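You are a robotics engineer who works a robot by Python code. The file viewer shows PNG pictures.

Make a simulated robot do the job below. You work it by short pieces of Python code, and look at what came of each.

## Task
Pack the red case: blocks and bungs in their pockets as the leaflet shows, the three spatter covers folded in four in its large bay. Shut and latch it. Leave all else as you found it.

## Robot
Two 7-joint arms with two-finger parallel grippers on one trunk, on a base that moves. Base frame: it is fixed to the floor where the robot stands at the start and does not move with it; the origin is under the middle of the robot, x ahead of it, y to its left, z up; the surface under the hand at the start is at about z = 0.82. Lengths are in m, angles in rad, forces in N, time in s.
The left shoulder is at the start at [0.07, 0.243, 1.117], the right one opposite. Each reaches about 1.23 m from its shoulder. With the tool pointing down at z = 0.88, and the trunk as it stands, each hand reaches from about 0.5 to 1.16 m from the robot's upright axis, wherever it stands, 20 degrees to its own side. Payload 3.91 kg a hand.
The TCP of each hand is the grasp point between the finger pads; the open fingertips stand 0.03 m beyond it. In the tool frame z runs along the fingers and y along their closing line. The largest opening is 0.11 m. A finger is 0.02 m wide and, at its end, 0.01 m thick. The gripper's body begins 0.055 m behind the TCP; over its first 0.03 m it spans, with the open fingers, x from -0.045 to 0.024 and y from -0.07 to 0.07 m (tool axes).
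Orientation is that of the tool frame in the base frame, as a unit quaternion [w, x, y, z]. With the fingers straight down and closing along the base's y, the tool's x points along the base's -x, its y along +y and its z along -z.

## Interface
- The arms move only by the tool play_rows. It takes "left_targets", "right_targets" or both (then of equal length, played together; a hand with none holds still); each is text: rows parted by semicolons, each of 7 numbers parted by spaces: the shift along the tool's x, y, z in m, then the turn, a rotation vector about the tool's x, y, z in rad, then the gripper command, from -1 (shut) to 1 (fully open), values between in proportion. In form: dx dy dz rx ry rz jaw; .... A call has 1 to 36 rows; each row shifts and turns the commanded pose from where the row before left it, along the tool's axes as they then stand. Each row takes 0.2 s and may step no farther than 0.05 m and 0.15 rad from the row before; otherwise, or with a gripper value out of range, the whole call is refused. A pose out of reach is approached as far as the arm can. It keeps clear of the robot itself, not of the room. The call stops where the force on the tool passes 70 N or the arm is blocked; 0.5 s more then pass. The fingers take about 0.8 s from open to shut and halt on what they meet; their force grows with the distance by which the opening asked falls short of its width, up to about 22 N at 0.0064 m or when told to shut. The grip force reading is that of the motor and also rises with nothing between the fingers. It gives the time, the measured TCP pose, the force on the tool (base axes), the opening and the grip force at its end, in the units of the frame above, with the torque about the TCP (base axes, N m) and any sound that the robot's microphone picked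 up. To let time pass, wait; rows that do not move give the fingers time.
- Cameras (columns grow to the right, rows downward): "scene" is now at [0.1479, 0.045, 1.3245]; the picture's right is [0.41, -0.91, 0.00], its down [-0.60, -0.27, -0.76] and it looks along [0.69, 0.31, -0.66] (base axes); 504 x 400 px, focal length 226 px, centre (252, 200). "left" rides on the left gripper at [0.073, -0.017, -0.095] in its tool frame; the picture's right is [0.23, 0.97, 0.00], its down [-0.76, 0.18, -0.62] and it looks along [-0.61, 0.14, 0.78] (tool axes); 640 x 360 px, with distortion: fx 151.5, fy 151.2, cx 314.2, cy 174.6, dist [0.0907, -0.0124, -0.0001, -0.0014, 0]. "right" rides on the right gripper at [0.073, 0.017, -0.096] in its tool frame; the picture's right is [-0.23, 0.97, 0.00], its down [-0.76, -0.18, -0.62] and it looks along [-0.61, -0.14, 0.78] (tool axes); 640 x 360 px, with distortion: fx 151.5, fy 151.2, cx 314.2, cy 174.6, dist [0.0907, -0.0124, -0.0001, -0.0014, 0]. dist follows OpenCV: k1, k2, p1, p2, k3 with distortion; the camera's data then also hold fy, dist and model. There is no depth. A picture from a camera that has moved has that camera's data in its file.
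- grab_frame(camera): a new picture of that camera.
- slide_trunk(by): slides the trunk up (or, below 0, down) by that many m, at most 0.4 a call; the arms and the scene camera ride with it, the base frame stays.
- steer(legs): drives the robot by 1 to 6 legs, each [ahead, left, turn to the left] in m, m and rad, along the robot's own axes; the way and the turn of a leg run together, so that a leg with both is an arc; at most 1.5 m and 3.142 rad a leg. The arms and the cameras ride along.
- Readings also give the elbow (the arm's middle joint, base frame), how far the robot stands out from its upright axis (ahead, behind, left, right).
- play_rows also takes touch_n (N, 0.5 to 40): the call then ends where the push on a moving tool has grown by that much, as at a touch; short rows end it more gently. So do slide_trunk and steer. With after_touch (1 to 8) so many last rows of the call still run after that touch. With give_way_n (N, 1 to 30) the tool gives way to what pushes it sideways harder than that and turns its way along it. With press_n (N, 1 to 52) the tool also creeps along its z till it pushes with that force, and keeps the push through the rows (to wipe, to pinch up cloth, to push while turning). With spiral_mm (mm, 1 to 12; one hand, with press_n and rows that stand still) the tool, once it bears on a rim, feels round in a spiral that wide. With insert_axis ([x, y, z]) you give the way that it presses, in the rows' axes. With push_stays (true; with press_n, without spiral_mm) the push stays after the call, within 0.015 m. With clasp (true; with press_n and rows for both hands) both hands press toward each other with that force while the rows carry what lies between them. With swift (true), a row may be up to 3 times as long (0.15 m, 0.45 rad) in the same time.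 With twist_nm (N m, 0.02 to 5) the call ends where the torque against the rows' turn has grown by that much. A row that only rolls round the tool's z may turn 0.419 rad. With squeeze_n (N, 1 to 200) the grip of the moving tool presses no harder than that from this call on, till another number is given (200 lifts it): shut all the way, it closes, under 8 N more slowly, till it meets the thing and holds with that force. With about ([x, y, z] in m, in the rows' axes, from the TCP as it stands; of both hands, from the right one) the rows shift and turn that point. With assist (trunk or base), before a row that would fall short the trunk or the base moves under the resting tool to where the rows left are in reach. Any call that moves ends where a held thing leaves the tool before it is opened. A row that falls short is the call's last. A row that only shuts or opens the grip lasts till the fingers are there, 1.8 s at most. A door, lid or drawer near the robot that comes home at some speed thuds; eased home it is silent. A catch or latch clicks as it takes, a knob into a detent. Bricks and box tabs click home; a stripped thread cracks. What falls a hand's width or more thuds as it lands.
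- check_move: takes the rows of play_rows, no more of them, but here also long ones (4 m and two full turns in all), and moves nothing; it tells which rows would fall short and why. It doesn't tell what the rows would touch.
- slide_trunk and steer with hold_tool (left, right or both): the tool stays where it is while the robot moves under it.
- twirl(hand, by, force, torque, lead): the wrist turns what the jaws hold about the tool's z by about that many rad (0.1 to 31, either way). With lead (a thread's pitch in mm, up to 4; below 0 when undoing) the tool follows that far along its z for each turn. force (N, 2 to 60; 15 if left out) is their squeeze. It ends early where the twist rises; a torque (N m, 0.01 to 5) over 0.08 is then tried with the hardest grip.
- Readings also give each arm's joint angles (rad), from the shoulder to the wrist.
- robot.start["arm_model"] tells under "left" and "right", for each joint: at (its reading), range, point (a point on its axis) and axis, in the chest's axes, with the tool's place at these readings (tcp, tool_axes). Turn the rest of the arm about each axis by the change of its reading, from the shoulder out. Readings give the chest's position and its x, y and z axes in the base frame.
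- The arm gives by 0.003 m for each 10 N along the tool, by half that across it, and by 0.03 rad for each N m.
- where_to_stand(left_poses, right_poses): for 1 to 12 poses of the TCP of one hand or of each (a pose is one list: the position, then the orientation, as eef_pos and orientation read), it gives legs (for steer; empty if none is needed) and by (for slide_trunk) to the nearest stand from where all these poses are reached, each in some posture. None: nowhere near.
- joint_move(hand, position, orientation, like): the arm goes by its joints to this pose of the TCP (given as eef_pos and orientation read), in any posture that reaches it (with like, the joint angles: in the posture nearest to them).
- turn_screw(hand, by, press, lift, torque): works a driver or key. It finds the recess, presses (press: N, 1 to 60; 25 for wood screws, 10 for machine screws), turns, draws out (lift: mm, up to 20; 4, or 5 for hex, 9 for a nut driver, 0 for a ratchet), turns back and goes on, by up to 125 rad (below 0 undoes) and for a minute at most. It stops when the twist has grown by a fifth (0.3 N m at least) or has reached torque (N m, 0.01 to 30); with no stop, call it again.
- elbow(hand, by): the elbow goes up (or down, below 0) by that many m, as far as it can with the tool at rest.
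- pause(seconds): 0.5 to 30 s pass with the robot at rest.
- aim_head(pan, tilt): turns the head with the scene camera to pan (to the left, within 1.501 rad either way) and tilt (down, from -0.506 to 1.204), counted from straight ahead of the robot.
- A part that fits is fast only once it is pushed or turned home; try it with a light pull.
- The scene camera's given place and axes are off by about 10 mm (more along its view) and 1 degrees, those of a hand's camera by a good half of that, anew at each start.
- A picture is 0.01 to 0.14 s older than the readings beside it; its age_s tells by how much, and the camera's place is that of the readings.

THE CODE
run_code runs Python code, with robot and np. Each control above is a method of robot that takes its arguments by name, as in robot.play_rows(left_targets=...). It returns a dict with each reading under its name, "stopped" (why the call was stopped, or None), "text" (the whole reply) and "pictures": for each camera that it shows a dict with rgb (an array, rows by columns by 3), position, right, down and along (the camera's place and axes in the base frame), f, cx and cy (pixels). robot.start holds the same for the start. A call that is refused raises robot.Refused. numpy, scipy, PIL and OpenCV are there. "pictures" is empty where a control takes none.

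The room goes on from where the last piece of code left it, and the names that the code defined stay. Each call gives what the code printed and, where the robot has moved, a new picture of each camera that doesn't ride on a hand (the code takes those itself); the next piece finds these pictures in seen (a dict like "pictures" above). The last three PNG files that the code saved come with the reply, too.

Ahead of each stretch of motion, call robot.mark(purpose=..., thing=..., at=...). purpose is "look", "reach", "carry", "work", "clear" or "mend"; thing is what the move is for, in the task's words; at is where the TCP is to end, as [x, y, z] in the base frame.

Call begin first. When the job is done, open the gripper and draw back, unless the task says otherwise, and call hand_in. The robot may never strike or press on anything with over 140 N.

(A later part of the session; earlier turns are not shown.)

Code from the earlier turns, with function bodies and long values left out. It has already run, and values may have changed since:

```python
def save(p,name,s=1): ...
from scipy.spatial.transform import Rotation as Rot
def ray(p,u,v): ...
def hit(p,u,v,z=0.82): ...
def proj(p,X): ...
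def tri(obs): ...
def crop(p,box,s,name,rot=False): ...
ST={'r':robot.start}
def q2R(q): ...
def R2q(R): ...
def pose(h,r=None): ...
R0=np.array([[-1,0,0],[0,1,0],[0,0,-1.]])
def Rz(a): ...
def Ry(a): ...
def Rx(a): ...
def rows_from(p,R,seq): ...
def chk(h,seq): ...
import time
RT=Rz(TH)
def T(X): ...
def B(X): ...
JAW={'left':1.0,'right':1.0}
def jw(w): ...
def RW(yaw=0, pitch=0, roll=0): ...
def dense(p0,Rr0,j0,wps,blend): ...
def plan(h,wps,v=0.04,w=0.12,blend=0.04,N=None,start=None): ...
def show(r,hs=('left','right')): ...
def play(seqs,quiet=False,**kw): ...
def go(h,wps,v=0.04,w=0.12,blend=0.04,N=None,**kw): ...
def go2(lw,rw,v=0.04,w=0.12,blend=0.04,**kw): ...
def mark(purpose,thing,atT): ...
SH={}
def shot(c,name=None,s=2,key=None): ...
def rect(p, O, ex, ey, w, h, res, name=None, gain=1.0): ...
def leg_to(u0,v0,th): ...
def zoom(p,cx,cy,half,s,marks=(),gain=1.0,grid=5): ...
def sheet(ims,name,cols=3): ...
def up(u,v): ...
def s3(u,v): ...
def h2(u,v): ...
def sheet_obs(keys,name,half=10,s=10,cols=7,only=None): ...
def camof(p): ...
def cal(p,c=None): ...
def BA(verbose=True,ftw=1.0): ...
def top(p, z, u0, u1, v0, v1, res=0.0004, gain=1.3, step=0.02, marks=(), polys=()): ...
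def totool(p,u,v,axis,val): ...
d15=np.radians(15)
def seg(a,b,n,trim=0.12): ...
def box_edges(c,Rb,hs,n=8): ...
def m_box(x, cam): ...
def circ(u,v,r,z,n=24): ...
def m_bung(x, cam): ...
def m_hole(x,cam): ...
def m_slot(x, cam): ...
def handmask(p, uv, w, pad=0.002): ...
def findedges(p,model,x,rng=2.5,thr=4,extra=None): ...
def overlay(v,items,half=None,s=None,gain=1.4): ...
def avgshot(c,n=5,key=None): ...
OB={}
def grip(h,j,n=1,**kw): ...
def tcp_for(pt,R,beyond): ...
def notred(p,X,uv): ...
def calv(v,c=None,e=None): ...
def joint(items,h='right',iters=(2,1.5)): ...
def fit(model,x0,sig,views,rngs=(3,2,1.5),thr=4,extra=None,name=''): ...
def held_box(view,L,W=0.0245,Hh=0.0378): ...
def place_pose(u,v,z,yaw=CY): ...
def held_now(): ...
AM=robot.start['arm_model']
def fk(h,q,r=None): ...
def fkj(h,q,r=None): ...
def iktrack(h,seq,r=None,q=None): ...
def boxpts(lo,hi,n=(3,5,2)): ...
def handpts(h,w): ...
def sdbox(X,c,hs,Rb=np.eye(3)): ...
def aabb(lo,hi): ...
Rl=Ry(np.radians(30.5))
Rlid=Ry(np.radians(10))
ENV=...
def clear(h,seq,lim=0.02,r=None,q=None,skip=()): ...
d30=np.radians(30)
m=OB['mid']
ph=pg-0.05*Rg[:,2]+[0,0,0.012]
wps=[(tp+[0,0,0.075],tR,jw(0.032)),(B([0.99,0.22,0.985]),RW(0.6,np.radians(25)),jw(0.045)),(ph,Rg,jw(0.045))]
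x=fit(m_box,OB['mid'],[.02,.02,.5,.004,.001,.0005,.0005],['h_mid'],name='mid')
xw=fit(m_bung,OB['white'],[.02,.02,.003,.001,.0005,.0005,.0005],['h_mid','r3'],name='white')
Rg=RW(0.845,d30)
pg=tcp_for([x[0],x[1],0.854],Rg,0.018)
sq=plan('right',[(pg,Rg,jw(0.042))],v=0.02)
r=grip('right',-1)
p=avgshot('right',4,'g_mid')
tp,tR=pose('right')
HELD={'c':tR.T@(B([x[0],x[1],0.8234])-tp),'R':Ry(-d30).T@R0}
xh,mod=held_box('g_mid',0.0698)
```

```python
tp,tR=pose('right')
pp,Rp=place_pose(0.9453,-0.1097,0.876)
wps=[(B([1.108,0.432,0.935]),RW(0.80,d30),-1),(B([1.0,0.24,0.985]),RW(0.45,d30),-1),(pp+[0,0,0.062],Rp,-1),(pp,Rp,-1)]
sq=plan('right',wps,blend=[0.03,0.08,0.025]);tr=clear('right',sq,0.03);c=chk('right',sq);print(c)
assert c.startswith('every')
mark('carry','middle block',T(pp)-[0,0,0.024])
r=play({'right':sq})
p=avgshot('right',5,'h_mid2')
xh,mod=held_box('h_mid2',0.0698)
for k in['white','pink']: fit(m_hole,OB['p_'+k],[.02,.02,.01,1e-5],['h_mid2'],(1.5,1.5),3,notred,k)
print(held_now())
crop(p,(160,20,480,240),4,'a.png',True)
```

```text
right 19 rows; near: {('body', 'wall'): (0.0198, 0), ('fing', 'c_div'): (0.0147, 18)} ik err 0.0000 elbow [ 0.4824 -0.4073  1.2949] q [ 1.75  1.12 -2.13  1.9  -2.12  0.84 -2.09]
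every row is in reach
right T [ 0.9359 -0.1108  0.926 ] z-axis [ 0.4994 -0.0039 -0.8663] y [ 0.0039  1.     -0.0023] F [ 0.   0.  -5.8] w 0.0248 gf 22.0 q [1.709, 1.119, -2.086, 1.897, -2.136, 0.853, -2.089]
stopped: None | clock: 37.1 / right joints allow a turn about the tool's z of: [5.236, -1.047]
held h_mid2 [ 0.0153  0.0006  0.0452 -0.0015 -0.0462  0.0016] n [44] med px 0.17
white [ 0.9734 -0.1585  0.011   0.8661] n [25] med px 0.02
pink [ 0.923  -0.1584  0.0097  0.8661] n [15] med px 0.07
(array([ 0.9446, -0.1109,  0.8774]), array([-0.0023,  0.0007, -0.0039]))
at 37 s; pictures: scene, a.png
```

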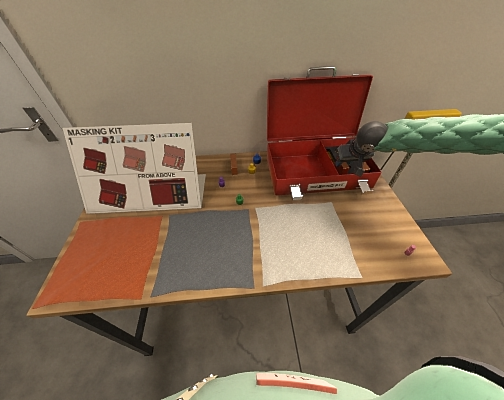

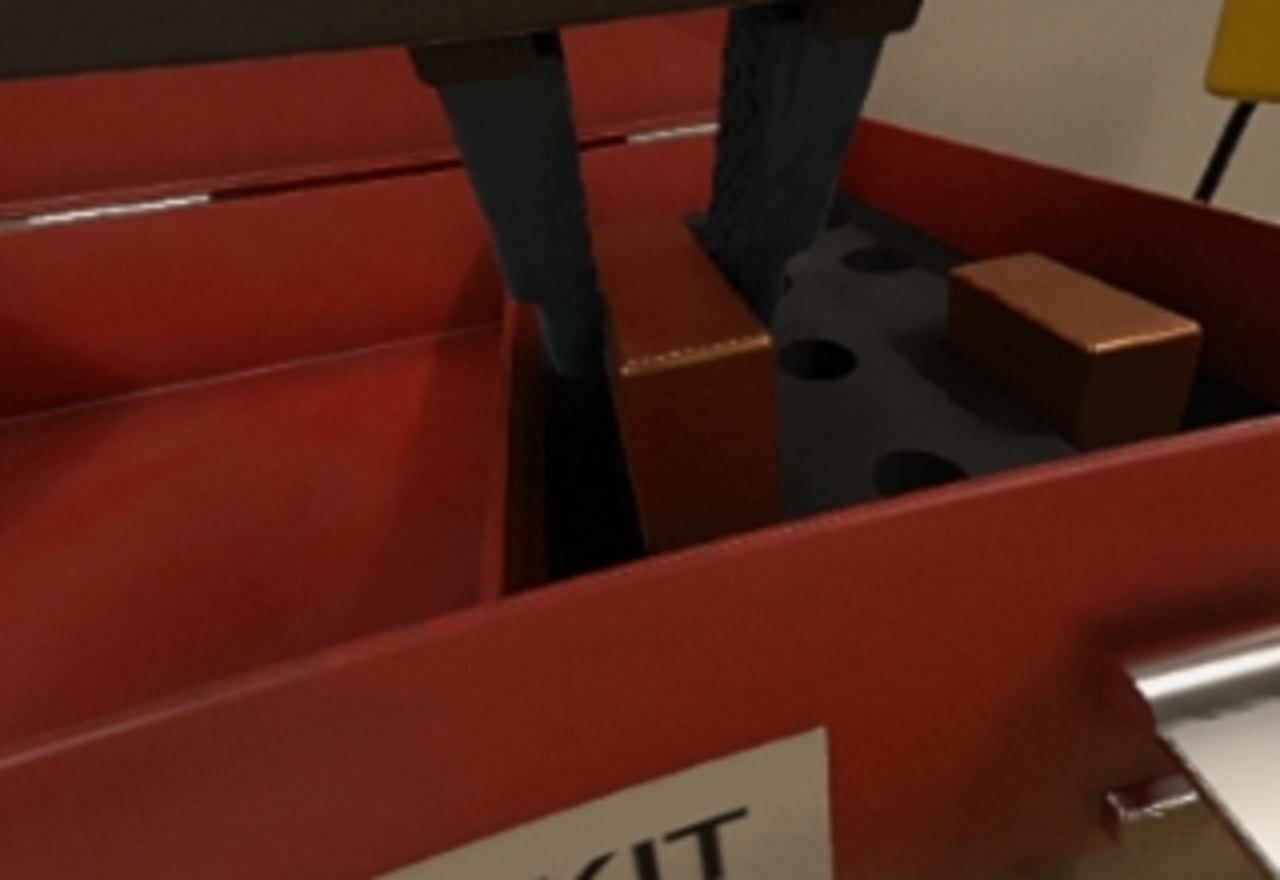

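```python
x0=np.r_[HELD['c'],0,0,0]
_,mod1=held_box('g_mid',0.0698);_,mod2=held_box('h_mid2',0.0698)
sheet([overlay('g_mid',[(mod1,x0)],half=48,s=7,gain=2),overlay('h_mid2',[(mod2,x0)],half=48,s=7,gain=3)],'a.png',2)
```

```text
held g_mid [ 0.0167  0.      0.0464 -0.0018 -0.0002  0.0012] n [55] med px 0.12
held h_mid2 [ 0.0153  0.0006  0.0452 -0.0015 -0.0462  0.0016] n [44] med px 0.17
at 37 s; pictures: a.png
```

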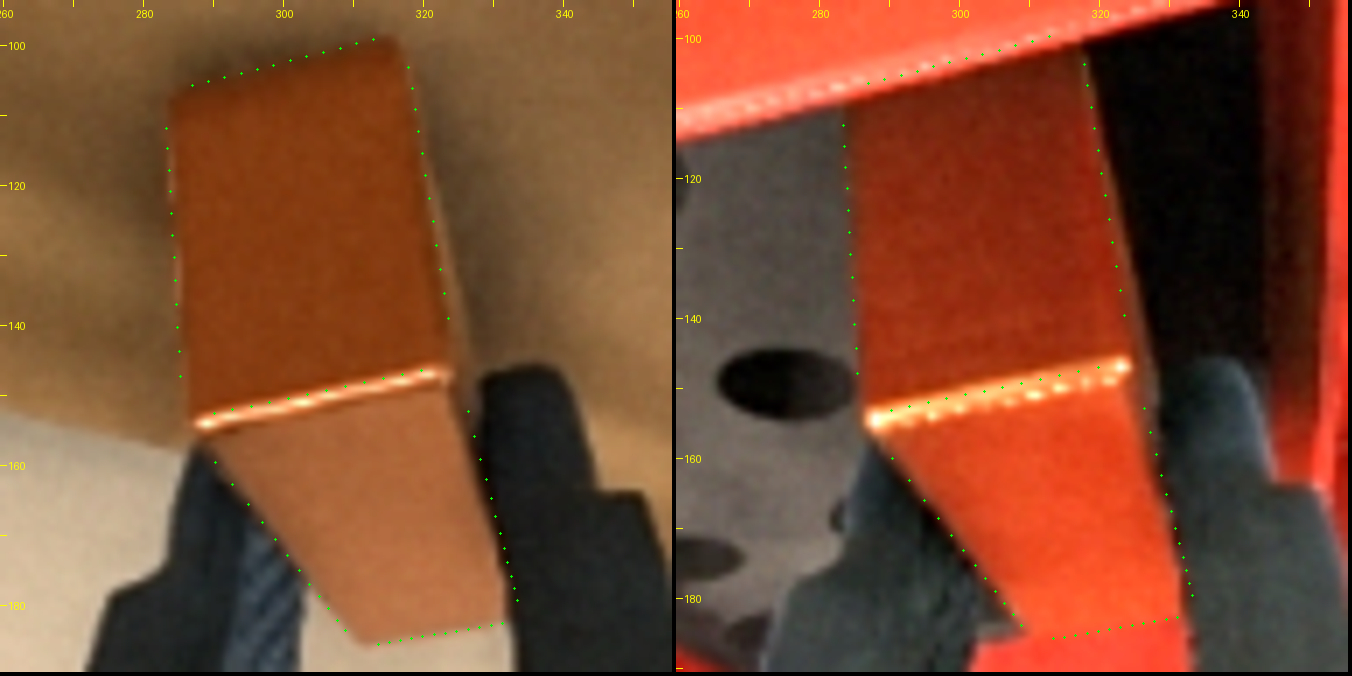

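```python
HELD['c'][1]=0.0002
def insert(u,v,zstop=0.847,touch=5,zmid=0.869):
    sq=plan('right',[(*place_pose(u,v,zmid),-1),(*place_pose(u,v,zstop),-1)],v=0.0045,blend=0)
    r=play({'right':sq},touch_n=touch);print(held_now());return r
r=insert(0.9453,-0.1101,touch=6)
p=avgshot('right',4,'i_mid');crop(p,(160,20,480,240),3,'a.png',True)
```

```text
right T [ 0.9368 -0.1098  0.901 ] z-axis [ 0.4997 -0.002  -0.8662] y [ 0.0033  1.     -0.0004] F [ 0.4024  0.2967 -4.2   ] w 0.0248 gf 22.2 q [1.691, 1.101, -2.112, 1.88, -2.168, 0.82, -2.058]
stopped: stopped in row 9 (right hand): the force on the tool changed by as much as was asked; the commanded pose now lies on the row's line, as far along as the tool got | clock: 39.5 / right joints allow a turn about the tool's z of: [5.236, -1.047] / stopped in row 9 (right hand): the force on the tool changed by as much as was asked; the commanded pose now lies on the row's line, as far along as the tool got
(array([ 0.9455, -0.1097,  0.8524]), array([-0.0004,  0.0004, -0.0033]))
at 39 s; pictures: scene, a.png
```

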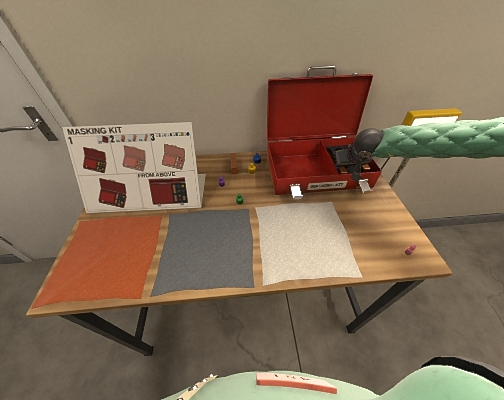

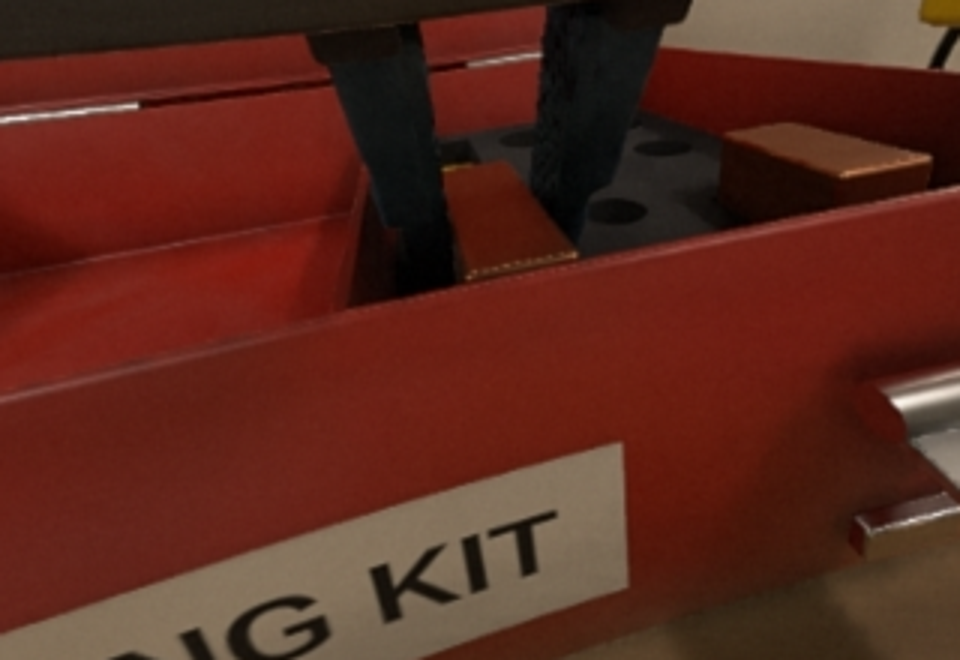

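```python
m=OB['long'];Rg=RW(m[2],d15);pg=tcp_for([m[0],m[1],0.853],Rg,0.020);ph=pg+B([-0.008,0,0.045])
mark('clear','middle block',T(pose('right')[0])+[0,0,0.06])
r=grip('right',jw(0.032),quiet=True)
tp,tR=pose('right')
wps=[(tp+[0,0,0.065],tR,jw(0.032)),(B([1.04,0.27,0.97]),Rg,jw(0.045)),(ph,Rg,jw(0.045))]
sq=plan('right',wps,blend=[0.025,0.04]);tr=clear('right',sq,0.015);c=chk('right',sq);print(c)
assert c.startswith('every')
mark('reach','long block',T(pg))
r=play({'right':sq})
p=avgshot('right',5,'h_long')
x=fit(m_box,OB['long'],[.02,.02,.5,.004,.001,.0005,.0005],['h_long'],name='long')
x2=fit(m_box,OB['long'],[.02,.02,.5,.004,.001,.0005,.0005],['h_long','r2','r_up'],name='long')
sheet([overlay('h_long',[(m_box,x)])],'b.png',1)
```

```text
right 15 rows; near: {('fing', 'c_div'): (0.0053, 0)} ik err 0.0000 elbow [ 0.7357 -0.0811  1.2766] q [ 1.62  0.33 -1.96  1.4  -1.71  1.09 -2.01]
every row is in reach
right T [1.0596 0.31   0.9189] z-axis [ 0.2594  0.0075 -0.9658] y [-0.0123  0.9999  0.0044] F [-0.6222  0.7091  0.    ] w 0.0448 gf 0.1 q [1.606, 0.346, -1.936, 1.412, -1.737, 1.093, -2.0]
stopped: None | clock: 43.9 / right joints allow a turn about the tool's z of: [5.061, -0.873]
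long [1.0739 0.3107 0.0162 0.0989 0.0237 0.8607 0.8233] n [40] med px 0.21
long [1.0738 0.3101 0.0101 0.0988 0.0235 0.8604 0.8231] n [40, 70, 69] med px 0.31
at 44 s; pictures: scene, b.png
```

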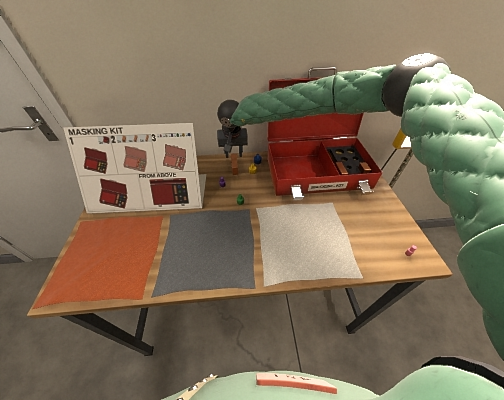

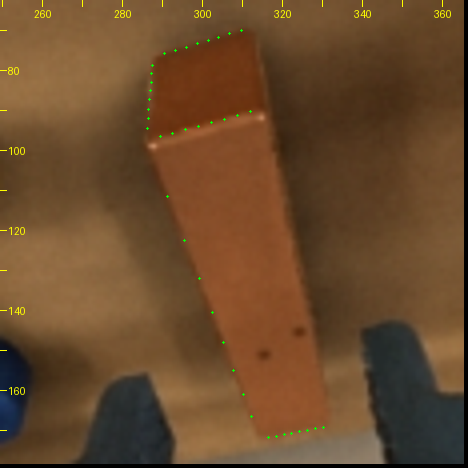

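```python
Rg=RW(0.014,d15);pg=tcp_for([1.0740,0.3106,0.853],Rg,0.020)
r=go('right',[(pg,Rg,jw(0.04))],v=0.02,quiet=True)
r=grip('right',-1)
p=avgshot('right',4,'g_long')
tp,tR=pose('right')
HELD={'c':tR.T@(B([1.074,0.3106,0.8234])-tp),'R':RW(0,d15).T@RT};HELD['c'][1]=0.0002
xh,mod=held_box('g_long',0.0998);HELD['c']=xh[:3].copy();HELD['c'][1]=0.0002
pp,Rp=place_pose(1.0532,-0.1101,0.880)
wps=[(B([1.062,0.30,0.985]),tR,-1),(pp+[0,0,0.056],Rp,-1),(pp,Rp,-1)]
sq=plan('right',wps,blend=[0.035,0.025]);tr=clear('right',sq,0.03);c=chk('right',sq);print(c)
assert c.startswith('every') and 0.023<r['right_width']<0.026
mark('carry','long block',T(pp)-[0,0,0.028])
r=play({'right':sq})
p=avgshot('right',5,'h_long2')
xh,mod2=held_box('h_long2',0.0998)
for k in['white','pink','green']: fit(m_hole,OB['p_'+k],[.02,.02,.01,1e-5],['h_long2'],(1.5,1.5),3,notred,k)
print(held_now())
x0=np.r_[HELD['c'],0,0,0]
sheet([overlay('g_long',[(mod,x0)],half=65,s=5,gain=2),overlay('h_long2',[(mod2,x0),(m_slot,OB['p_long'])],half=65,s=5,gain=3)],'a.png',2)
```

```text
right T [1.069  0.3105 0.8721] z-axis [ 0.2631  0.0055 -0.9648] y [-0.0162  0.9999  0.0013] F [-0.6803 -0.5264  2.2   ] w 0.0248 gf 22.0 q [1.55, 0.319, -1.95, 1.347, -1.765, 1.052, -2.016]
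stopped: None | clock: 46.0 / right joints allow a turn about the tool's z of: [5.585, -0.873]
held g_long [ 0.0077  0.0003  0.0496  0.0027  0.0055 -0.0047] n [63] med px 0.30
right 16 rows; near: {('fing', 'c_div'): (0.0153, 15)} ik err 0.0000 elbow [ 0.5764 -0.3407  1.283 ] q [ 1.65  0.91 -1.97  1.5  -1.67  1.02 -2.49]
every row is in reach
right T [ 1.0486 -0.1095  0.9294] z-axis [ 0.2536 -0.0073 -0.9673] y [ 0.0014  1.     -0.0071] F [ 0.1439  0.4788 -8.8   ] w 0.0248 gf 22.1 q [1.635, 0.902, -1.96, 1.503, -1.681, 1.023, -2.48]
stopped: None | clock: 50.4 / right joints allow a turn about the tool's z of: [5.411, -0.524]
held h_long2 [ 0.0077  0.0012  0.0492 -0.0006  0.0034 -0.0005] n [62] med px 0.23
white [ 0.9733 -0.1581  0.0113  0.8661] n [32] med px 0.09
numpy/_core/fromnumeric.py:3860: RuntimeWarning: Mean of empty slice.
  return _methods._mean(a, axis=axis, dtype=dtype,
numpy/_core/_methods.py:144: RuntimeWarning: invalid value encountered in scalar divide
  ret = ret.dtype.type(ret / rcount)
pink [ 0.9231 -0.1578  0.0096  0.8661] n [0] med px nan
green [ 1.0284 -0.1582  0.0152  0.866 ] n [31] med px 0.09
(array([ 1.0537, -0.1096,  0.8794]), array([-0.0071,  0.0054, -0.0014]))
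at 50 s; pictures: scene, a.png
```

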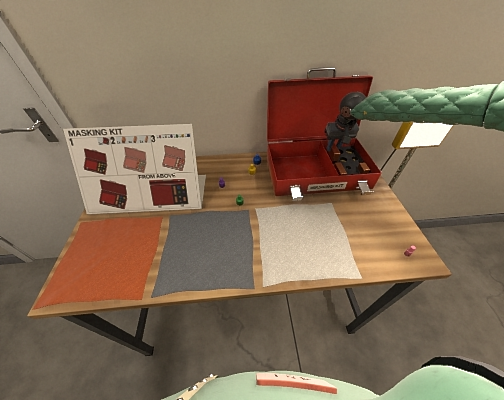

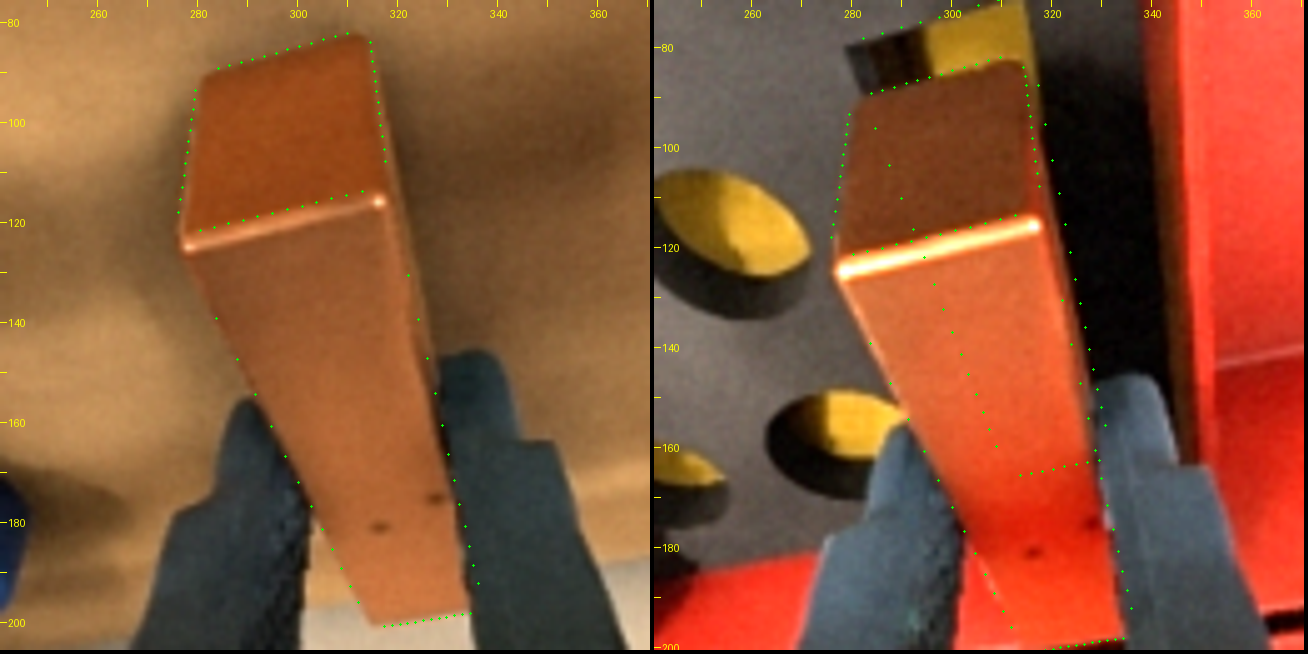

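```python
HELD['c']=np.array([0.0077,0.0005,0.0494])
r=insert(1.0532,-0.1101,touch=8)
p=avgshot('right',4,'i_long');crop(p,(160,20,480,240),3,'a.png',True)
```

```text
right T [ 1.0475 -0.11    0.9022] z-axis [ 0.2623 -0.0006 -0.965 ] y [ 0.0006  1.     -0.0004] F [ 0.7761  0.4976 -4.8   ] w 0.0248 gf 22.6 q [1.597, 0.897, -1.958, 1.489, -1.698, 0.984, -2.475]
stopped: stopped in row 9 (right hand): the force on the tool changed by as much as was asked; the commanded pose now lies on the row's line, as far along as the tool got | clock: 52.9 / right joints allow a turn about the tool's z of: [5.411, -0.524] / stopped in row 9 (right hand): the force on the tool changed by as much as was asked; the commanded pose now lies on the row's line, as far along as the tool got
(array([ 1.053 , -0.1095,  0.8525]), array([-0.0005, -0.0036, -0.0006]))
at 53 s; pictures: scene, a.png
```

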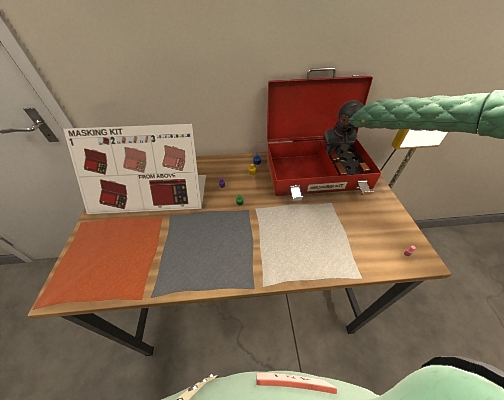

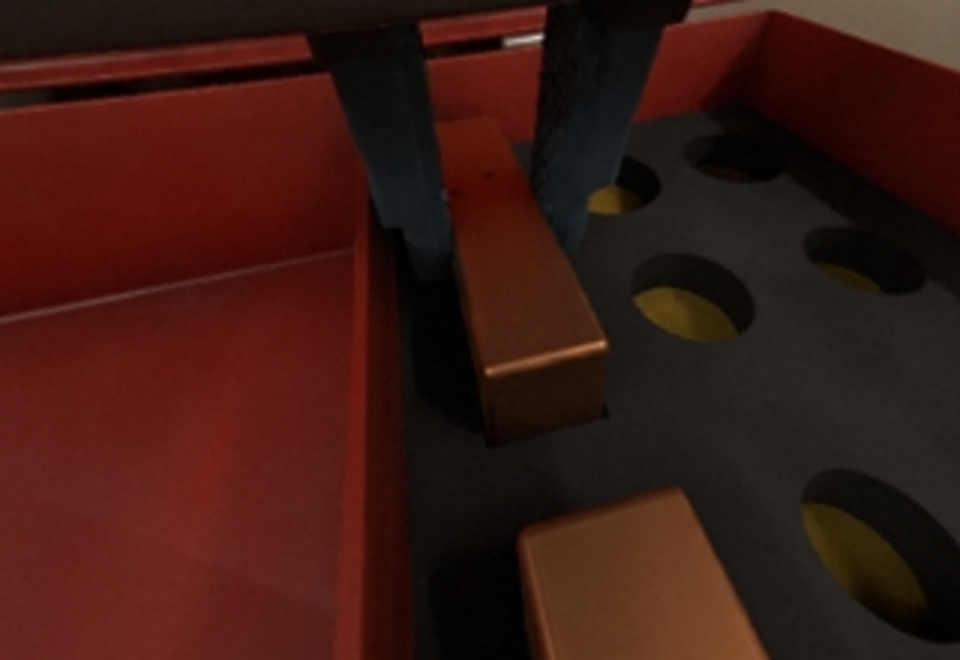

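```python
def fit_held_bung(k,view):
    # bung stands on the table, gripped: its place in the tool frame
    x=fit(m_bung,OB[k],[.01,.01,.001,.0005,.0003,.0003,.0003],[view],rngs=(4,2.5,1.5),name='gripped '+k)
    tp,tR=SH[view]['tcp'];c=tR.T@(B([x[0],x[1],0.8234])-tp);print('in tool',c)
    return x,c
def bung_grasp_pose(k,yaw,pitch,zc=0.857):
    m=OB[k];R=RW(yaw,pitch);return tcp_for([m[0],m[1],zc],R,0.020),R
mark('clear','long block',T(pose('right')[0])+[0,0,0.06])
r=grip('right',jw(0.032),quiet=True)
tp,tR=pose('right')
d10=np.radians(10)
pg,Rg=bung_grasp_pose('pink',0,d10)
wps=[(tp+[0,0,0.07],tR,jw(0.032)),(B([0.80,-0.17,0.97]),Rg,jw(0.036)),(pg+[0,0,0.05],Rg,jw(0.036)),(pg,Rg,jw(0.036))]
sq=plan('right',wps,blend=[0.03,0.05,0.025]);tr=clear('right',sq,0.015);c=chk('right',sq);print(c)
assert c.startswith('every')
mark('reach','pink bung',T(pg))
r=play({'right':sq})
p=avgshot('right',4,'b_pink')
x,c=fit_held_bung('pink','b_pink')
sheet([overlay('b_pink',[(m_bung,x)],half=40)],'b.png',1)
```

```text
right 16 rows; near: {('fing', 'c_div'): (0.0053, 0)} ik err 0.0000 elbow [ 0.164  -0.4807  1.2457] q [ 1.66  1.73 -2.15  2.33 -2.05  1.1  -2.42]
every row is in reach
right T [ 0.5906 -0.2132  0.8747] z-axis [ 0.1773  0.0003 -0.9842] y [-0.0023  1.     -0.0001] F [-0.2391  0.594   0.    ] w 0.035 gf 0.0 q [1.602, 1.71, -2.11, 2.321, -2.066, 1.072, -2.403]
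stopped: None | clock: 57.5 / right joints allow a turn about the tool's z of: [5.411, -0.524]
gripped pink [ 0.5946 -0.2126  0.0085  0.0063  0.8443  0.8638  0.8233] n [66] med px 0.20
in tool [0.0051 0.0006 0.0512]
at 57 s; pictures: scene, b.png
```

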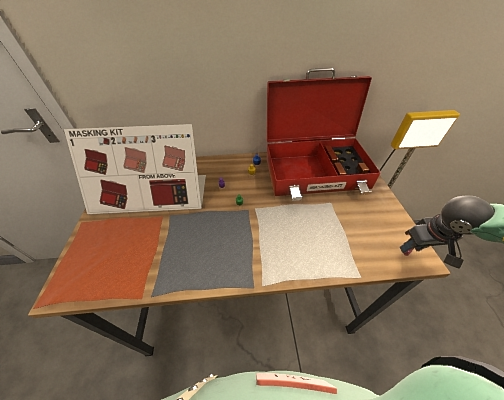

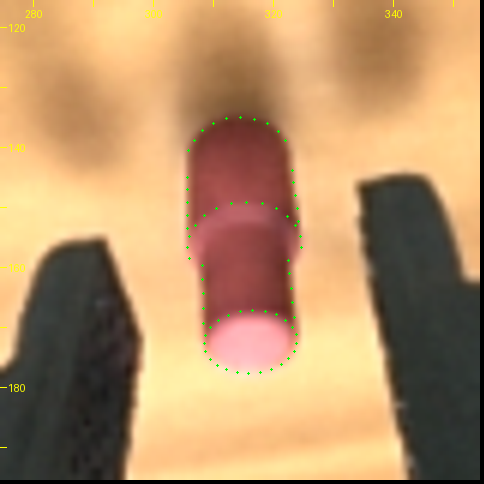

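```python
OB['pink']=x
def held_bung(k,view,tilt=0.03):
    tp,tR=SH[view]['tcp'];m=OB[k]
    def mod(x,cam):
        c=T(tp+tR@x[:3]);Rb=RT.T@tR@HELD['R']@Rot.from_rotvec([x[3],x[4],0]).as_matrix()
        X,Tn,V=m_bung([0,0,m[2],m[3],m[4]-m[6],m[5]-m[6],0],(cam-c)@Rb)
        return X@Rb.T+c,Tn@Rb.T,V
    x=fit(mod,np.r_[HELD['c'],0,0],[.004,.004,.002,tilt,tilt],[view],rngs=(2.5,1.5,1.5),name='held '+view)
    return x,mod
def take_bung(k,yaw):
    r=grip('right',-1)
    assert 0.009<r['right_width']<0.0135
    avgshot('right',4,'g_'+k)
    tp,tR=pose('right');m=OB[k]
    HELD.update(c=tR.T@(B([m[0],m[1],0.8234])-tp),R=tR.T@RT@Rz(yaw));HELD['c'][1]=0.0002
    xh,mod=held_bung(k,'g_'+k,0.01);HELD['c']=xh[:3].copy();return mod
def carry_bung(k,via,yaw=0.0,blend=0.035,zh=0.874,over=0.062):
    pk=OB['p_'+k];pp,Rp=place_pose(pk[0],pk[1],zh,yaw)
    wps=via+[(pp+[0,0,over],Rp,-1),(pp,Rp,-1)]
    bl=list(blend) if hasattr(blend,'__len__') else [blend]*len(via)
    sq=plan('right',wps,blend=bl+[0.022]);tr=clear('right',sq,0.02);c=chk('right',sq);print(c)
    assert c.startswith('every')
    mark('carry',k+' bung',T(pp)-[0,0,zh-0.8525])
    r=play({'right':sq})
    p=avgshot('right',5,'h_'+k)
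    xh,mod=held_bung(k,'h_'+k);print('was',HELD['c'],'now at',held_now(),'pocket',pk)
    return xh,mod
mod1=take_bung('pink',0)
tp,tR=pose('right')
xh,mod2=carry_bung('pink',[(tp+B([0.01,0,0.06]),tR,-1),(B([0.80,-0.17,0.985]),tR,-1)])
x0=np.r_[HELD['c'],0,0]
sheet([overlay('g_pink',[(mod1,x0)],half=40,s=7),overlay('h_pink',[(mod2,x0),(m_hole,OB['p_pink'])],half=40,s=7,gain=2.5)],'a.png',2)
```

```text
right T [ 0.5915 -0.2123  0.8761] z-axis [ 0.177  -0.0018 -0.9842] y [-0.0001  1.     -0.0019] F [ 0.2391 -0.594   1.9   ] w 0.0115 gf 22.0 q [1.602, 1.707, -2.108, 2.321, -2.066, 1.075, -2.402]
stopped: None | clock: 58.1 / right joints allow a turn about the tool's z of: [5.411, -0.524]
held g_pink [ 0.0061 -0.      0.0521  0.0001  0.0019] n [21] med px 0.22
right 13 rows; near: {} ik err 0.0000 elbow [ 0.4764 -0.4135  1.2763] q [ 1.64  1.12 -1.96  1.76 -1.72  1.11 -2.46]
every row is in reach
right T [ 0.9188 -0.1595  0.9249] z-axis [ 0.177  -0.0018 -0.9842] y [-0.0001  1.     -0.0019] F [ 0.1533  0.1627 -0.3   ] w 0.0112 gf 21.3 q [1.642, 1.131, -1.967, 1.765, -1.728, 1.094, -2.456]
stopped: None | clock: 61.8 / right joints allow a turn about the tool's z of: [5.411, -0.524]
held h_pink [0.0065 0.     0.0519 0.0009 0.0094] n [21] med px 0.10
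was [ 0.0061 -0.      0.0521] now at (array([ 0.922 , -0.1596,  0.8726]), array([0., 0., 0.])) pocket [ 0.9231 -0.1578  0.0096  0.8661]
at 62 s; pictures: scene, a.png
```

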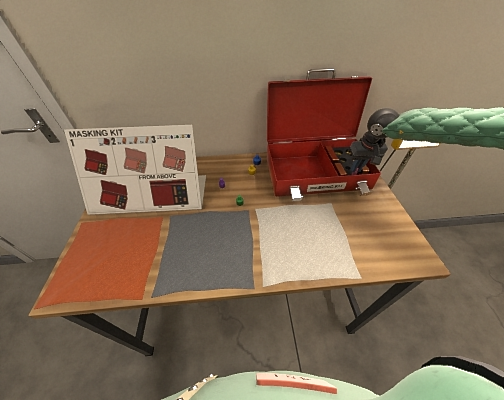

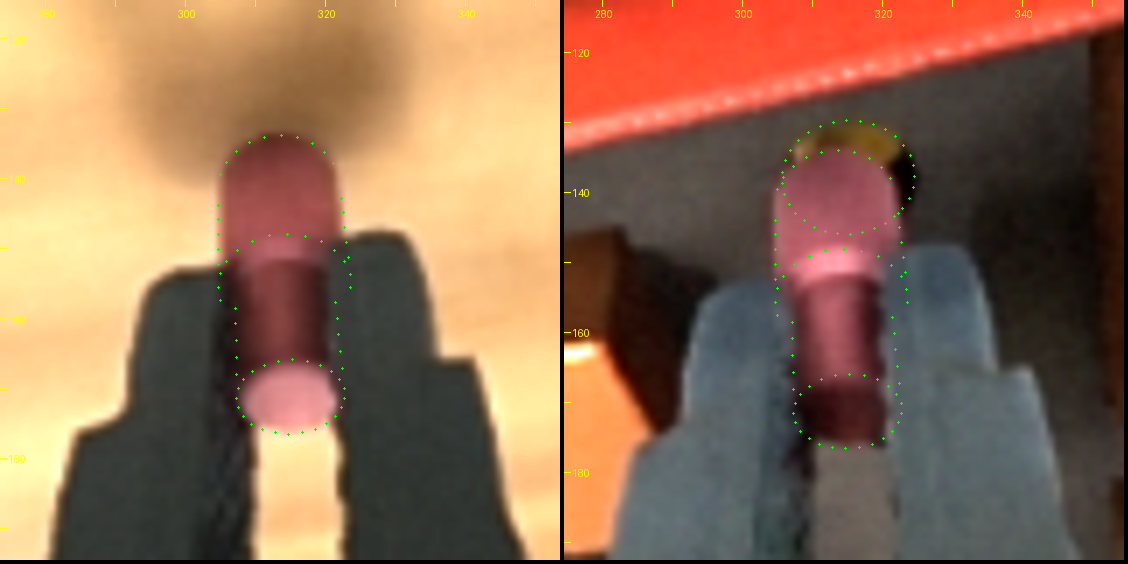

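```python
HELD['c']=np.array([0.0063,0.0001,0.052])
def insert(u,v,zstop=0.847,touch=3,zmid=0.869,yaw=0.0):
    sq=plan('right',[(*place_pose(u,v,zmid,yaw),-1),(*place_pose(u,v,zstop,yaw),-1)],v=0.0045,blend=0)
    r=play({'right':sq},touch_n=touch);print(held_now());return r
r=insert(0.9232,-0.1580)
p=avgshot('right',4,'i_pink');crop(p,(200,60,440,220),4,'a.png',True)
```

```text
right T [ 0.92  -0.157  0.906] z-axis [ 0.1751 -0.0015 -0.9846] y [-0.0002  1.     -0.0016] F [-0.2679  0.4982  0.4   ] w 0.0112 gf 22.4 q [1.621, 1.115, -1.977, 1.751, -1.738, 1.068, -2.449]
stopped: stopped in row 7 (right hand): the force on the tool changed by as much as was asked; the commanded pose now lies on the row's line, as far along as the tool got | clock: 63.8 / right joints allow a turn about the tool's z of: [5.411, -0.524] / stopped in row 7 (right hand): the force on the tool changed by as much as was asked; the commanded pose now lies on the row's line, as far along as the tool got
(array([ 0.9229, -0.157 ,  0.8537]), array([0.0003, 0.002 , 0.    ]))
at 64 s; pictures: scene, a.png
```

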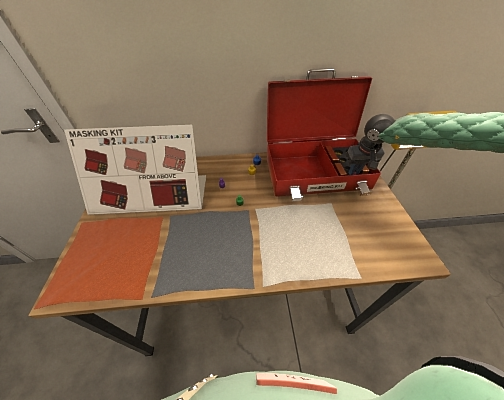

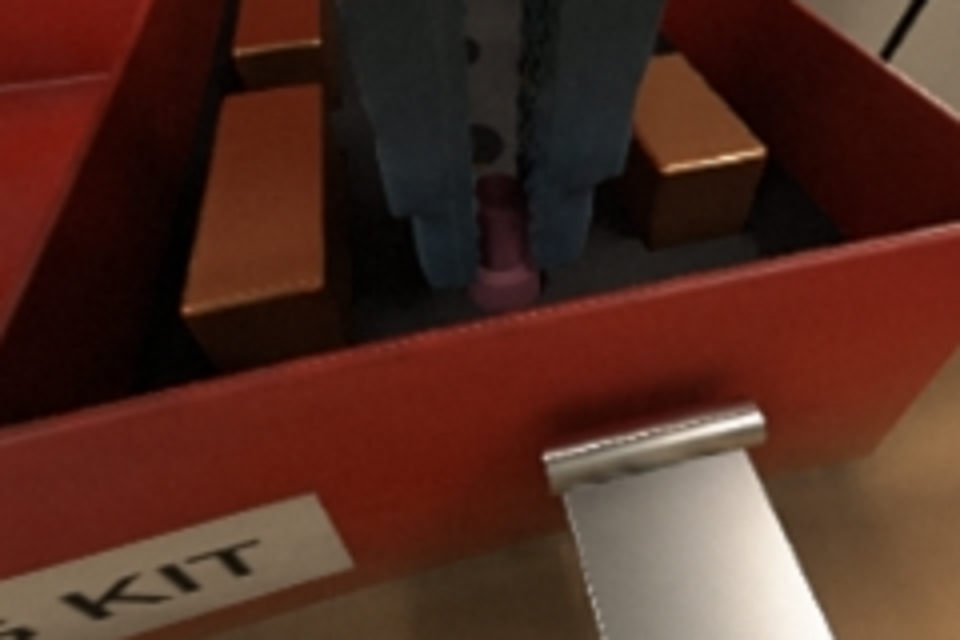

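```python
def fake(u0=None,v0=None,dz=0.0):
    r=dict(ST['r']);c=T(r['chest position']);b=T([*r['robot x, y, heading'][:2],0])
    if u0 is not None:c[0]+=u0-b[0]
    if v0 is not None:c[1]+=v0-b[1]
    c[2]+=dz;r['chest position']=B(c);return r
def minclear(h,p,R,j,ps,skipfing=True):
    G={k:(T(p+X@R.T),rad) for k,(X,rad) in handpts(h,(j+1)/2*0.11).items()}
    G['fore']=(T(np.linspace(ps[5],ps[3],20)),0.045)
    return min((round(float(f(X).min()-rad),3),k,n) for k,(X,rad) in G.items() for n,f in ENV.items() if not(k=='fing' and n=='table'))
def swivels(h,p,R,q,r):
    lim=np.array(AM[h]['range']);out=[]
    for sg in(1,-1):
        qq=q.copy();nprev=None
        for i in range(10):
            ps,tcp,Rt,J=fkj(h,qq,r);n=np.linalg.svd(J)[2][-1]
            n=n*(np.sign(n@nprev) if nprev is not None else sg*np.sign(n[2]));nprev=n
            qq,ps,e=iktrack(h,[(p,R,0)],r,qq+0.15*n)[0]
            if e>1e-3:break
            out.append((qq,ps))
    return out
t0=time.time()
for (u0,v0) in[(None,None),(0.24,0.30)]:
  rr=fake(u0,v0)
  for yaw,pitch in[(-90,-45),(-90,-35),(-100,-40),(-80,-40),(-90,-25),(0,0),(-45,0),(-90,0),(0,-8),(50,20)]:
    pg,Rg=bung_grasp_pose('white',np.radians(yaw),np.radians(pitch))
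    sq=plan('right',[(B([1.0,0.25,1.0]),Rg,jw(0.036)),(pg,Rg,jw(0.036))],v=0.1,w=0.3)
    q,ps,e=iktrack('right',sq,rr)[-1]
    opts=[(minclear('right',pg,Rg,jw(0.036),pp_),T(pp_[3]).round(2).tolist()) for qq,pp_ in swivels('right',pg,Rg,q,rr)] if e<1e-3 else [None]
    print(u0,yaw,pitch,'e %.3f'%e,minclear('right',pg,Rg,jw(0.036),ps),T(ps[3]).round(2),q.round(2),'best',max(opts) if opts else None)
print(time.time()-t0)
```

```text
None -90 -45 e 0.000 (0.016, 'body', 'wall') [0.73 0.12 1.14] [ 1.32 -0.05 -1.69  0.69 -0.92  0.86 -1.17] best ((0.016, 'body', 'wall'), [0.74, 0.18, 1.24])
None -90 -35 e 0.000 (0.009, 'fore', 'leaflet') [0.73 0.15 1.16] [ 1.36 -0.09 -1.72  0.65 -1.07  0.95 -1.03] best ((0.01, 'fore', 'leaflet'), [0.73, 0.15, 1.13])
None -100 -40 e 0.000 (0.015, 'fore', 'leaflet') [0.74 0.11 1.15] [ 1.35 -0.02 -1.73  0.8  -1.12  0.76 -0.82] best ((0.016, 'fore', 'leaflet'), [0.73, 0.11, 1.14])
None -80 -40 e 0.000 (-0.0, 'body', 'wall') [0.72 0.18 1.15] [ 1.33 -0.15 -1.69  0.48 -0.91  1.08 -1.35] best ((-0.0, 'body', 'wall'), [0.73, 0.22, 1.21])
None -90 -25 e 0.000 (-0.019, 'fore', 'leaflet') [0.73 0.18 1.17] [ 1.38 -0.16 -1.74  0.58 -1.21  1.06 -0.95] best ((-0.018, 'fore', 'leaflet'), [0.72, 0.18, 1.14])
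None 0 0 e 0.052 (-0.033, 'fore', 'leaflet') [0.7  0.28 1.17] [ 1.36 -0.4  -1.81  0.1  -1.44  1.37 -2.56] best None
None -45 0 e 0.052 (-0.033, 'fore', 'leaflet') [0.7  0.28 1.17] [ 1.36 -0.4  -1.8   0.1  -1.46  1.37 -1.78] best None
None -90 0 e 0.051 (-0.033, 'fore', 'leaflet') [0.7  0.27 1.17] [ 1.36 -0.4  -1.78  0.1  -1.47  1.37 -0.99] best None
None 0 -8 e 0.101 (-0.024, 'fore', 'leaflet') [0.7  0.27 1.17] [ 1.36 -0.4  -1.83  0.03 -1.34  1.5  -2.62] best None
None 50 20 e 0.092 (-0.039, 'fore', 'leaflet') [0.74 0.16 1.18] [ 1.41 -0.12 -1.79  0.77 -1.56  0.97 -3.  ] best None
0.24 -90 -45 e 0.000 (0.016, 'body', 'wall') [0.83 0.03 1.15] [ 1.35  0.11 -1.75  1.11 -1.08  0.68 -0.89] best ((0.016, 'body', 'wall'), [0.85, 0.1, 1.29])
0.24 -90 -35 e 0.000 (0.016, 'body', 'wall') [0.84 0.06 1.17] [ 1.38  0.06 -1.76  1.09 -1.24  0.8  -0.72] best ((0.016, 'body', 'wall'), [0.85, 0.11, 1.28])
0.24 -100 -40 e 0.000 (0.02, 'body', 'gusset') [0.84 0.03 1.17] [ 1.38  0.11 -1.79  1.18 -1.34  0.63 -0.48] best ((0.02, 'body', 'gusset'), [0.85, 0.08, 1.28])
0.24 -80 -40 e 0.000 (-0.0, 'body', 'wall') [0.83 0.06 1.16] [ 1.36  0.05 -1.74  1.01 -1.04  0.87 -1.06] best ((-0.0, 'body', 'wall'), [0.85, 0.1, 1.24])
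0.24 -90 -25 e 0.000 (0.01, 'fore', 'leaflet') [0.84 0.09 1.18] [ 1.4   0.01 -1.77  1.04 -1.36  0.95 -0.62] best ((0.011, 'fore', 'leaflet'), [0.83, 0.08, 1.16])
0.24 0 0 e 0.000 (-0.013, 'fore', 'leaflet') [0.83 0.18 1.2 ] [ 1.44 -0.17 -1.83  0.85 -1.51  1.31 -2.11] best ((0.011, 'fore', 'leaflet'), [0.81, 0.25, 1.31])
0.24 -45 0 e 0.000 (-0.014, 'fore', 'leaflet') [0.83 0.18 1.19] [ 1.43 -0.17 -1.81  0.85 -1.53  1.32 -1.33] best ((0.003, 'body', 'wall'), [0.82, 0.24, 1.29])
0.24 -90 0 e 0.000 (-0.016, 'fore', 'leaflet') [0.83 0.18 1.19] [ 1.42 -0.17 -1.78  0.85 -1.56  1.34 -0.54] best ((0.011, 'fore', 'leaflet'), [0.81, 0.26, 1.31])
0.24 0 -8 e 0.000 (-0.01, 'fore', 'leaflet') [0.82 0.21 1.19] [ 1.43 -0.23 -1.83  0.69 -1.37  1.41 -2.23] best ((0.002, 'ball', 'wall'), [0.82, 0.23, 1.23])
0.24 50 20 e 0.000 (-0.033, 'fore', 'leaflet') [0.84 0.1  1.2 ] [ 1.45 -0.01 -1.84  1.14 -1.7   0.95 -2.79] best ((-0.015, 'fore', 'leaflet'), [0.82, 0.2, 1.36])
1.3123493194580078
at 64 s; pictures: none, as the robot has not moved
```

```python
yw,pw=np.radians(-96),np.radians(-37)
pg,Rg=bung_grasp_pose('white',yw,pw,0.8585);print(T(pg))
for st in[(0.25,0.305),(0.25,0.25)]:
    rr=fake(*st);b=T([*ST['r']['robot x, y, heading'][:2],0]);sh=B([st[0]-b[0],st[1]-b[1],0])
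    tp,tR=pose('right');p0=tp+[0,0,0.07]+sh
    wps=[(B([1.0,0.25,1.0]),RW(np.radians(-80),np.radians(-25)),jw(0.036)),(B([1.105,0.44,0.93]),Rg,jw(0.036)),(pg+B([0,-0.035,0.025]),Rg,jw(0.036)),(pg,Rg,jw(0.036))]
    sq=plan('right',wps,start=(p0,tR),blend=[0.1,0.06,0.02]);tr=clear('right',sq,0.04,rr)
    HELD0=dict(HELD);HELD.update(c=Rg.T@(B([*OB['white'][:2],0.8234])-pg),R=Rg.T@RT@Rz(yw))
    for yp in(-96,-120,-150,-60):
        pp,Rp=place_pose(*OB['p_white'][:2],0.8525,np.radians(yp))
        print(yp,end=' ');clear('right',plan('right',[(pp+[0,0,0.1],Rp,-1),(pp,Rp,-1)],start=(B([1.0,0.25,1.0]),Rg),blend=0),0.025,rr,tr[len(tr)//2][0])
    HELD.update(HELD0)
```

```text
[1.1133 0.5698 0.8745]
right 24 rows; near: {('body', 'wall'): (0.0195, 22), ('body', 'gusset'): (0.0279, 23), ('upper', 'wall'): (0.0348, 22), ('fing', 'table'): (0.0235, 23), ('fore', 'leaflet'): (0.0306, 23)} ik err 0.0001 elbow [0.8475 0.0397 1.1702] q [ 1.39  0.11 -1.78  1.18 -1.33  0.71 -0.54]
-96 right 15 rows; near: {('body', 'c_front'): (0.0194, 14), ('body', 'c_right'): (0.0134, 14)} ik err 0.0001 elbow [ 0.5105 -0.4461  1.2339] q [ 1.4   1.27 -1.77  1.67 -0.98  0.98 -1.36]
-120 right 15 rows; near: {('body', 'c_front'): (0.014, 14), ('body', 'c_right'): (0.0134, 14)} ik err 0.0000 elbow [ 0.4768 -0.4586  1.2457] q [ 1.46  1.34 -1.85  1.8  -1.18  0.7  -0.86]
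-150 right 15 rows; near: {('body', 'c_front'): (0.0134, 14), ('body', 'c_right'): (0.0134, 14)} ik err 0.0000 elbow [ 0.4622 -0.4635  1.2565] q [ 1.56  1.37 -1.98  1.95 -1.86  0.54  0.18]
-60 right 15 rows; near: {('body', 'c_right'): (0.0134, 14)} ik err 0.0001 elbow [ 0.5766 -0.414   1.2207] q [ 1.39  1.13 -1.73  1.5  -0.98  1.4  -1.87]
right 24 rows; near: {('body', 'wall'): (0.0195, 22), ('body', 'gusset'): (0.0279, 23), ('upper', 'wall'): (0.0348, 22), ('fing', 'table'): (0.0235, 23), ('fore', 'leaflet'): (0.031, 23)} ik err 0.0001 elbow [0.8448 0.0385 1.1613] q [ 1.37  0.01 -1.76  1.08 -1.34  0.73 -0.54]
-96 right 15 rows; near: {('body', 'c_front'): (0.0194, 14), ('body', 'c_right'): (0.0134, 14)} ik err 0.0000 elbow [ 0.5288 -0.4933  1.2297] q [ 1.4   1.23 -1.76  1.73 -1.04  0.93 -1.25]
-120 right 15 rows; near: {('body', 'c_front'): (0.014, 14), ('body', 'c_right'): (0.0134, 14)} ik err 0.0000 elbow [ 0.5001 -0.5057  1.2439] q [ 1.47  1.29 -1.86  1.86 -1.29  0.66 -0.71]
-150 right 15 rows; near: {('body', 'c_front'): (0.0134, 14), ('body', 'c_right'): (0.0134, 14)} ik err 0.0000 elbow [ 0.4924 -0.5089  1.254 ] q [ 1.54  1.31 -1.97  2.   -2.01  0.57  0.38]
-60 right 15 rows; near: {('body', 'c_right'): (0.0134, 14)} ik err 0.0001 elbow [ 0.5917 -0.4597  1.2151] q [ 1.38  1.1  -1.71  1.56 -1.    1.35 -1.79]
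at 64 s; pictures: none, as the robot has not moved
```

```python
mark('clear','pink bung',T(pose('right')[0])+[0,0,0.075])
r=grip('right',jw(0.022),quiet=True)
tp,tR=pose('right')
r=go('right',[(tp+[0,0,0.075],tR,jw(0.024))],quiet=True)
avgshot('right',3,'after_pink')
mark('reach','white bung',T(pg))
r=robot.steer(legs=[[0.10,0,0]]);ST['r']=r;show(r);print(T([*r['robot x, y, heading'][:2],0]),r['robot x, y, heading'])
pi_=B([1.107,0.47,0.925])
wps=[(B([1.0,0.25,1.0]),RW(np.radians(-80),np.radians(-25)),jw(0.036)),(B([1.10,0.41,0.945]),Rg,jw(0.036)),(pi_,Rg,jw(0.036))]
sq=plan('right',wps,blend=[0.1,0.04]);tr=clear('right',sq,0.04);c=chk('right',sq);print(c)
assert c.startswith('every') and not r['stopped']
r=play({'right':sq});print('elbow',T(r['right_elbow']))
p=avgshot('right',5,'h_white0');save(p,'a.png',2)
x=fit(m_bung,OB['white'],[.02,.02,.001,.001,.0003,.0003,.0003],['h_white0'],name='white')
sq=plan('right',[(pg+B([0,-0.03,0.022]),Rg,jw(0.036)),(pg,Rg,jw(0.036))],v=0.02);clear('right',sq,0.04);print(chk('right',sq))
```

```text
left T [0.7973 1.1504 1.1832] z-axis [ 0.6772  0.2084 -0.7057] y [-0.2929  0.9561  0.0013] F [ 0.5464  0.7755 -0.3   ] w 0.1099 gf 0.0 q [-0.703, 1.18, 1.098, 1.901, 1.185, -1.227, 0.257]
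right T [ 1.0184 -0.1557  0.9834] z-axis [ 0.177  -0.0016 -0.9842] y [-0.0021  1.     -0.0021] F [-0.4119  0.0194  0.    ] w 0.0224 gf 0.1 q [1.702, 1.154, -1.916, 1.796, -1.686, 1.196, -2.471]
stopped: None | clock: 67.2
[0.2413 0.302  0.    ] [0.1441, 0.3587, 0.304]
right 21 rows; near: {('body', 'wall'): (0.0258, 20)} ik err 0.0000 elbow [ 0.8346 -0.0624  1.2002] q [ 1.45  0.3  -1.76  1.38 -1.32  0.75 -0.54]
every row is in reach
right T [1.1084 0.4706 0.9243] z-axis [ 0.066   0.5994 -0.7977] y [ 0.9944 -0.106   0.0026] F [0.527  0.3637 0.5   ] w 0.0353 gf 0.1 q [1.459, 0.311, -1.758, 1.389, -1.323, 0.737, -0.532]
stopped: None | clock: 72.5 / right joints allow a turn about the tool's z of: [4.363, -2.443]
elbow [ 0.8368 -0.0646  1.202 ]
white [1.114  0.5825 0.0097 0.0061 0.8451 0.8645 0.8232] n [64] med px 0.11
right 8 rows; near: {('body', 'wall'): (0.0195, 5), ('body', 'gusset'): (0.0279, 7), ('upper', 'wall'): (0.0348, 6), ('fing', 'table'): (0.0235, 7), ('fore', 'leaflet'): (0.0307, 7)} ik err 0.0001 elbow [0.8462 0.0392 1.1661] q [ 1.4   0.12 -1.77  1.19 -1.33  0.72 -0.54]
every row is in reach
at 73 s; pictures: scene, a.png
```

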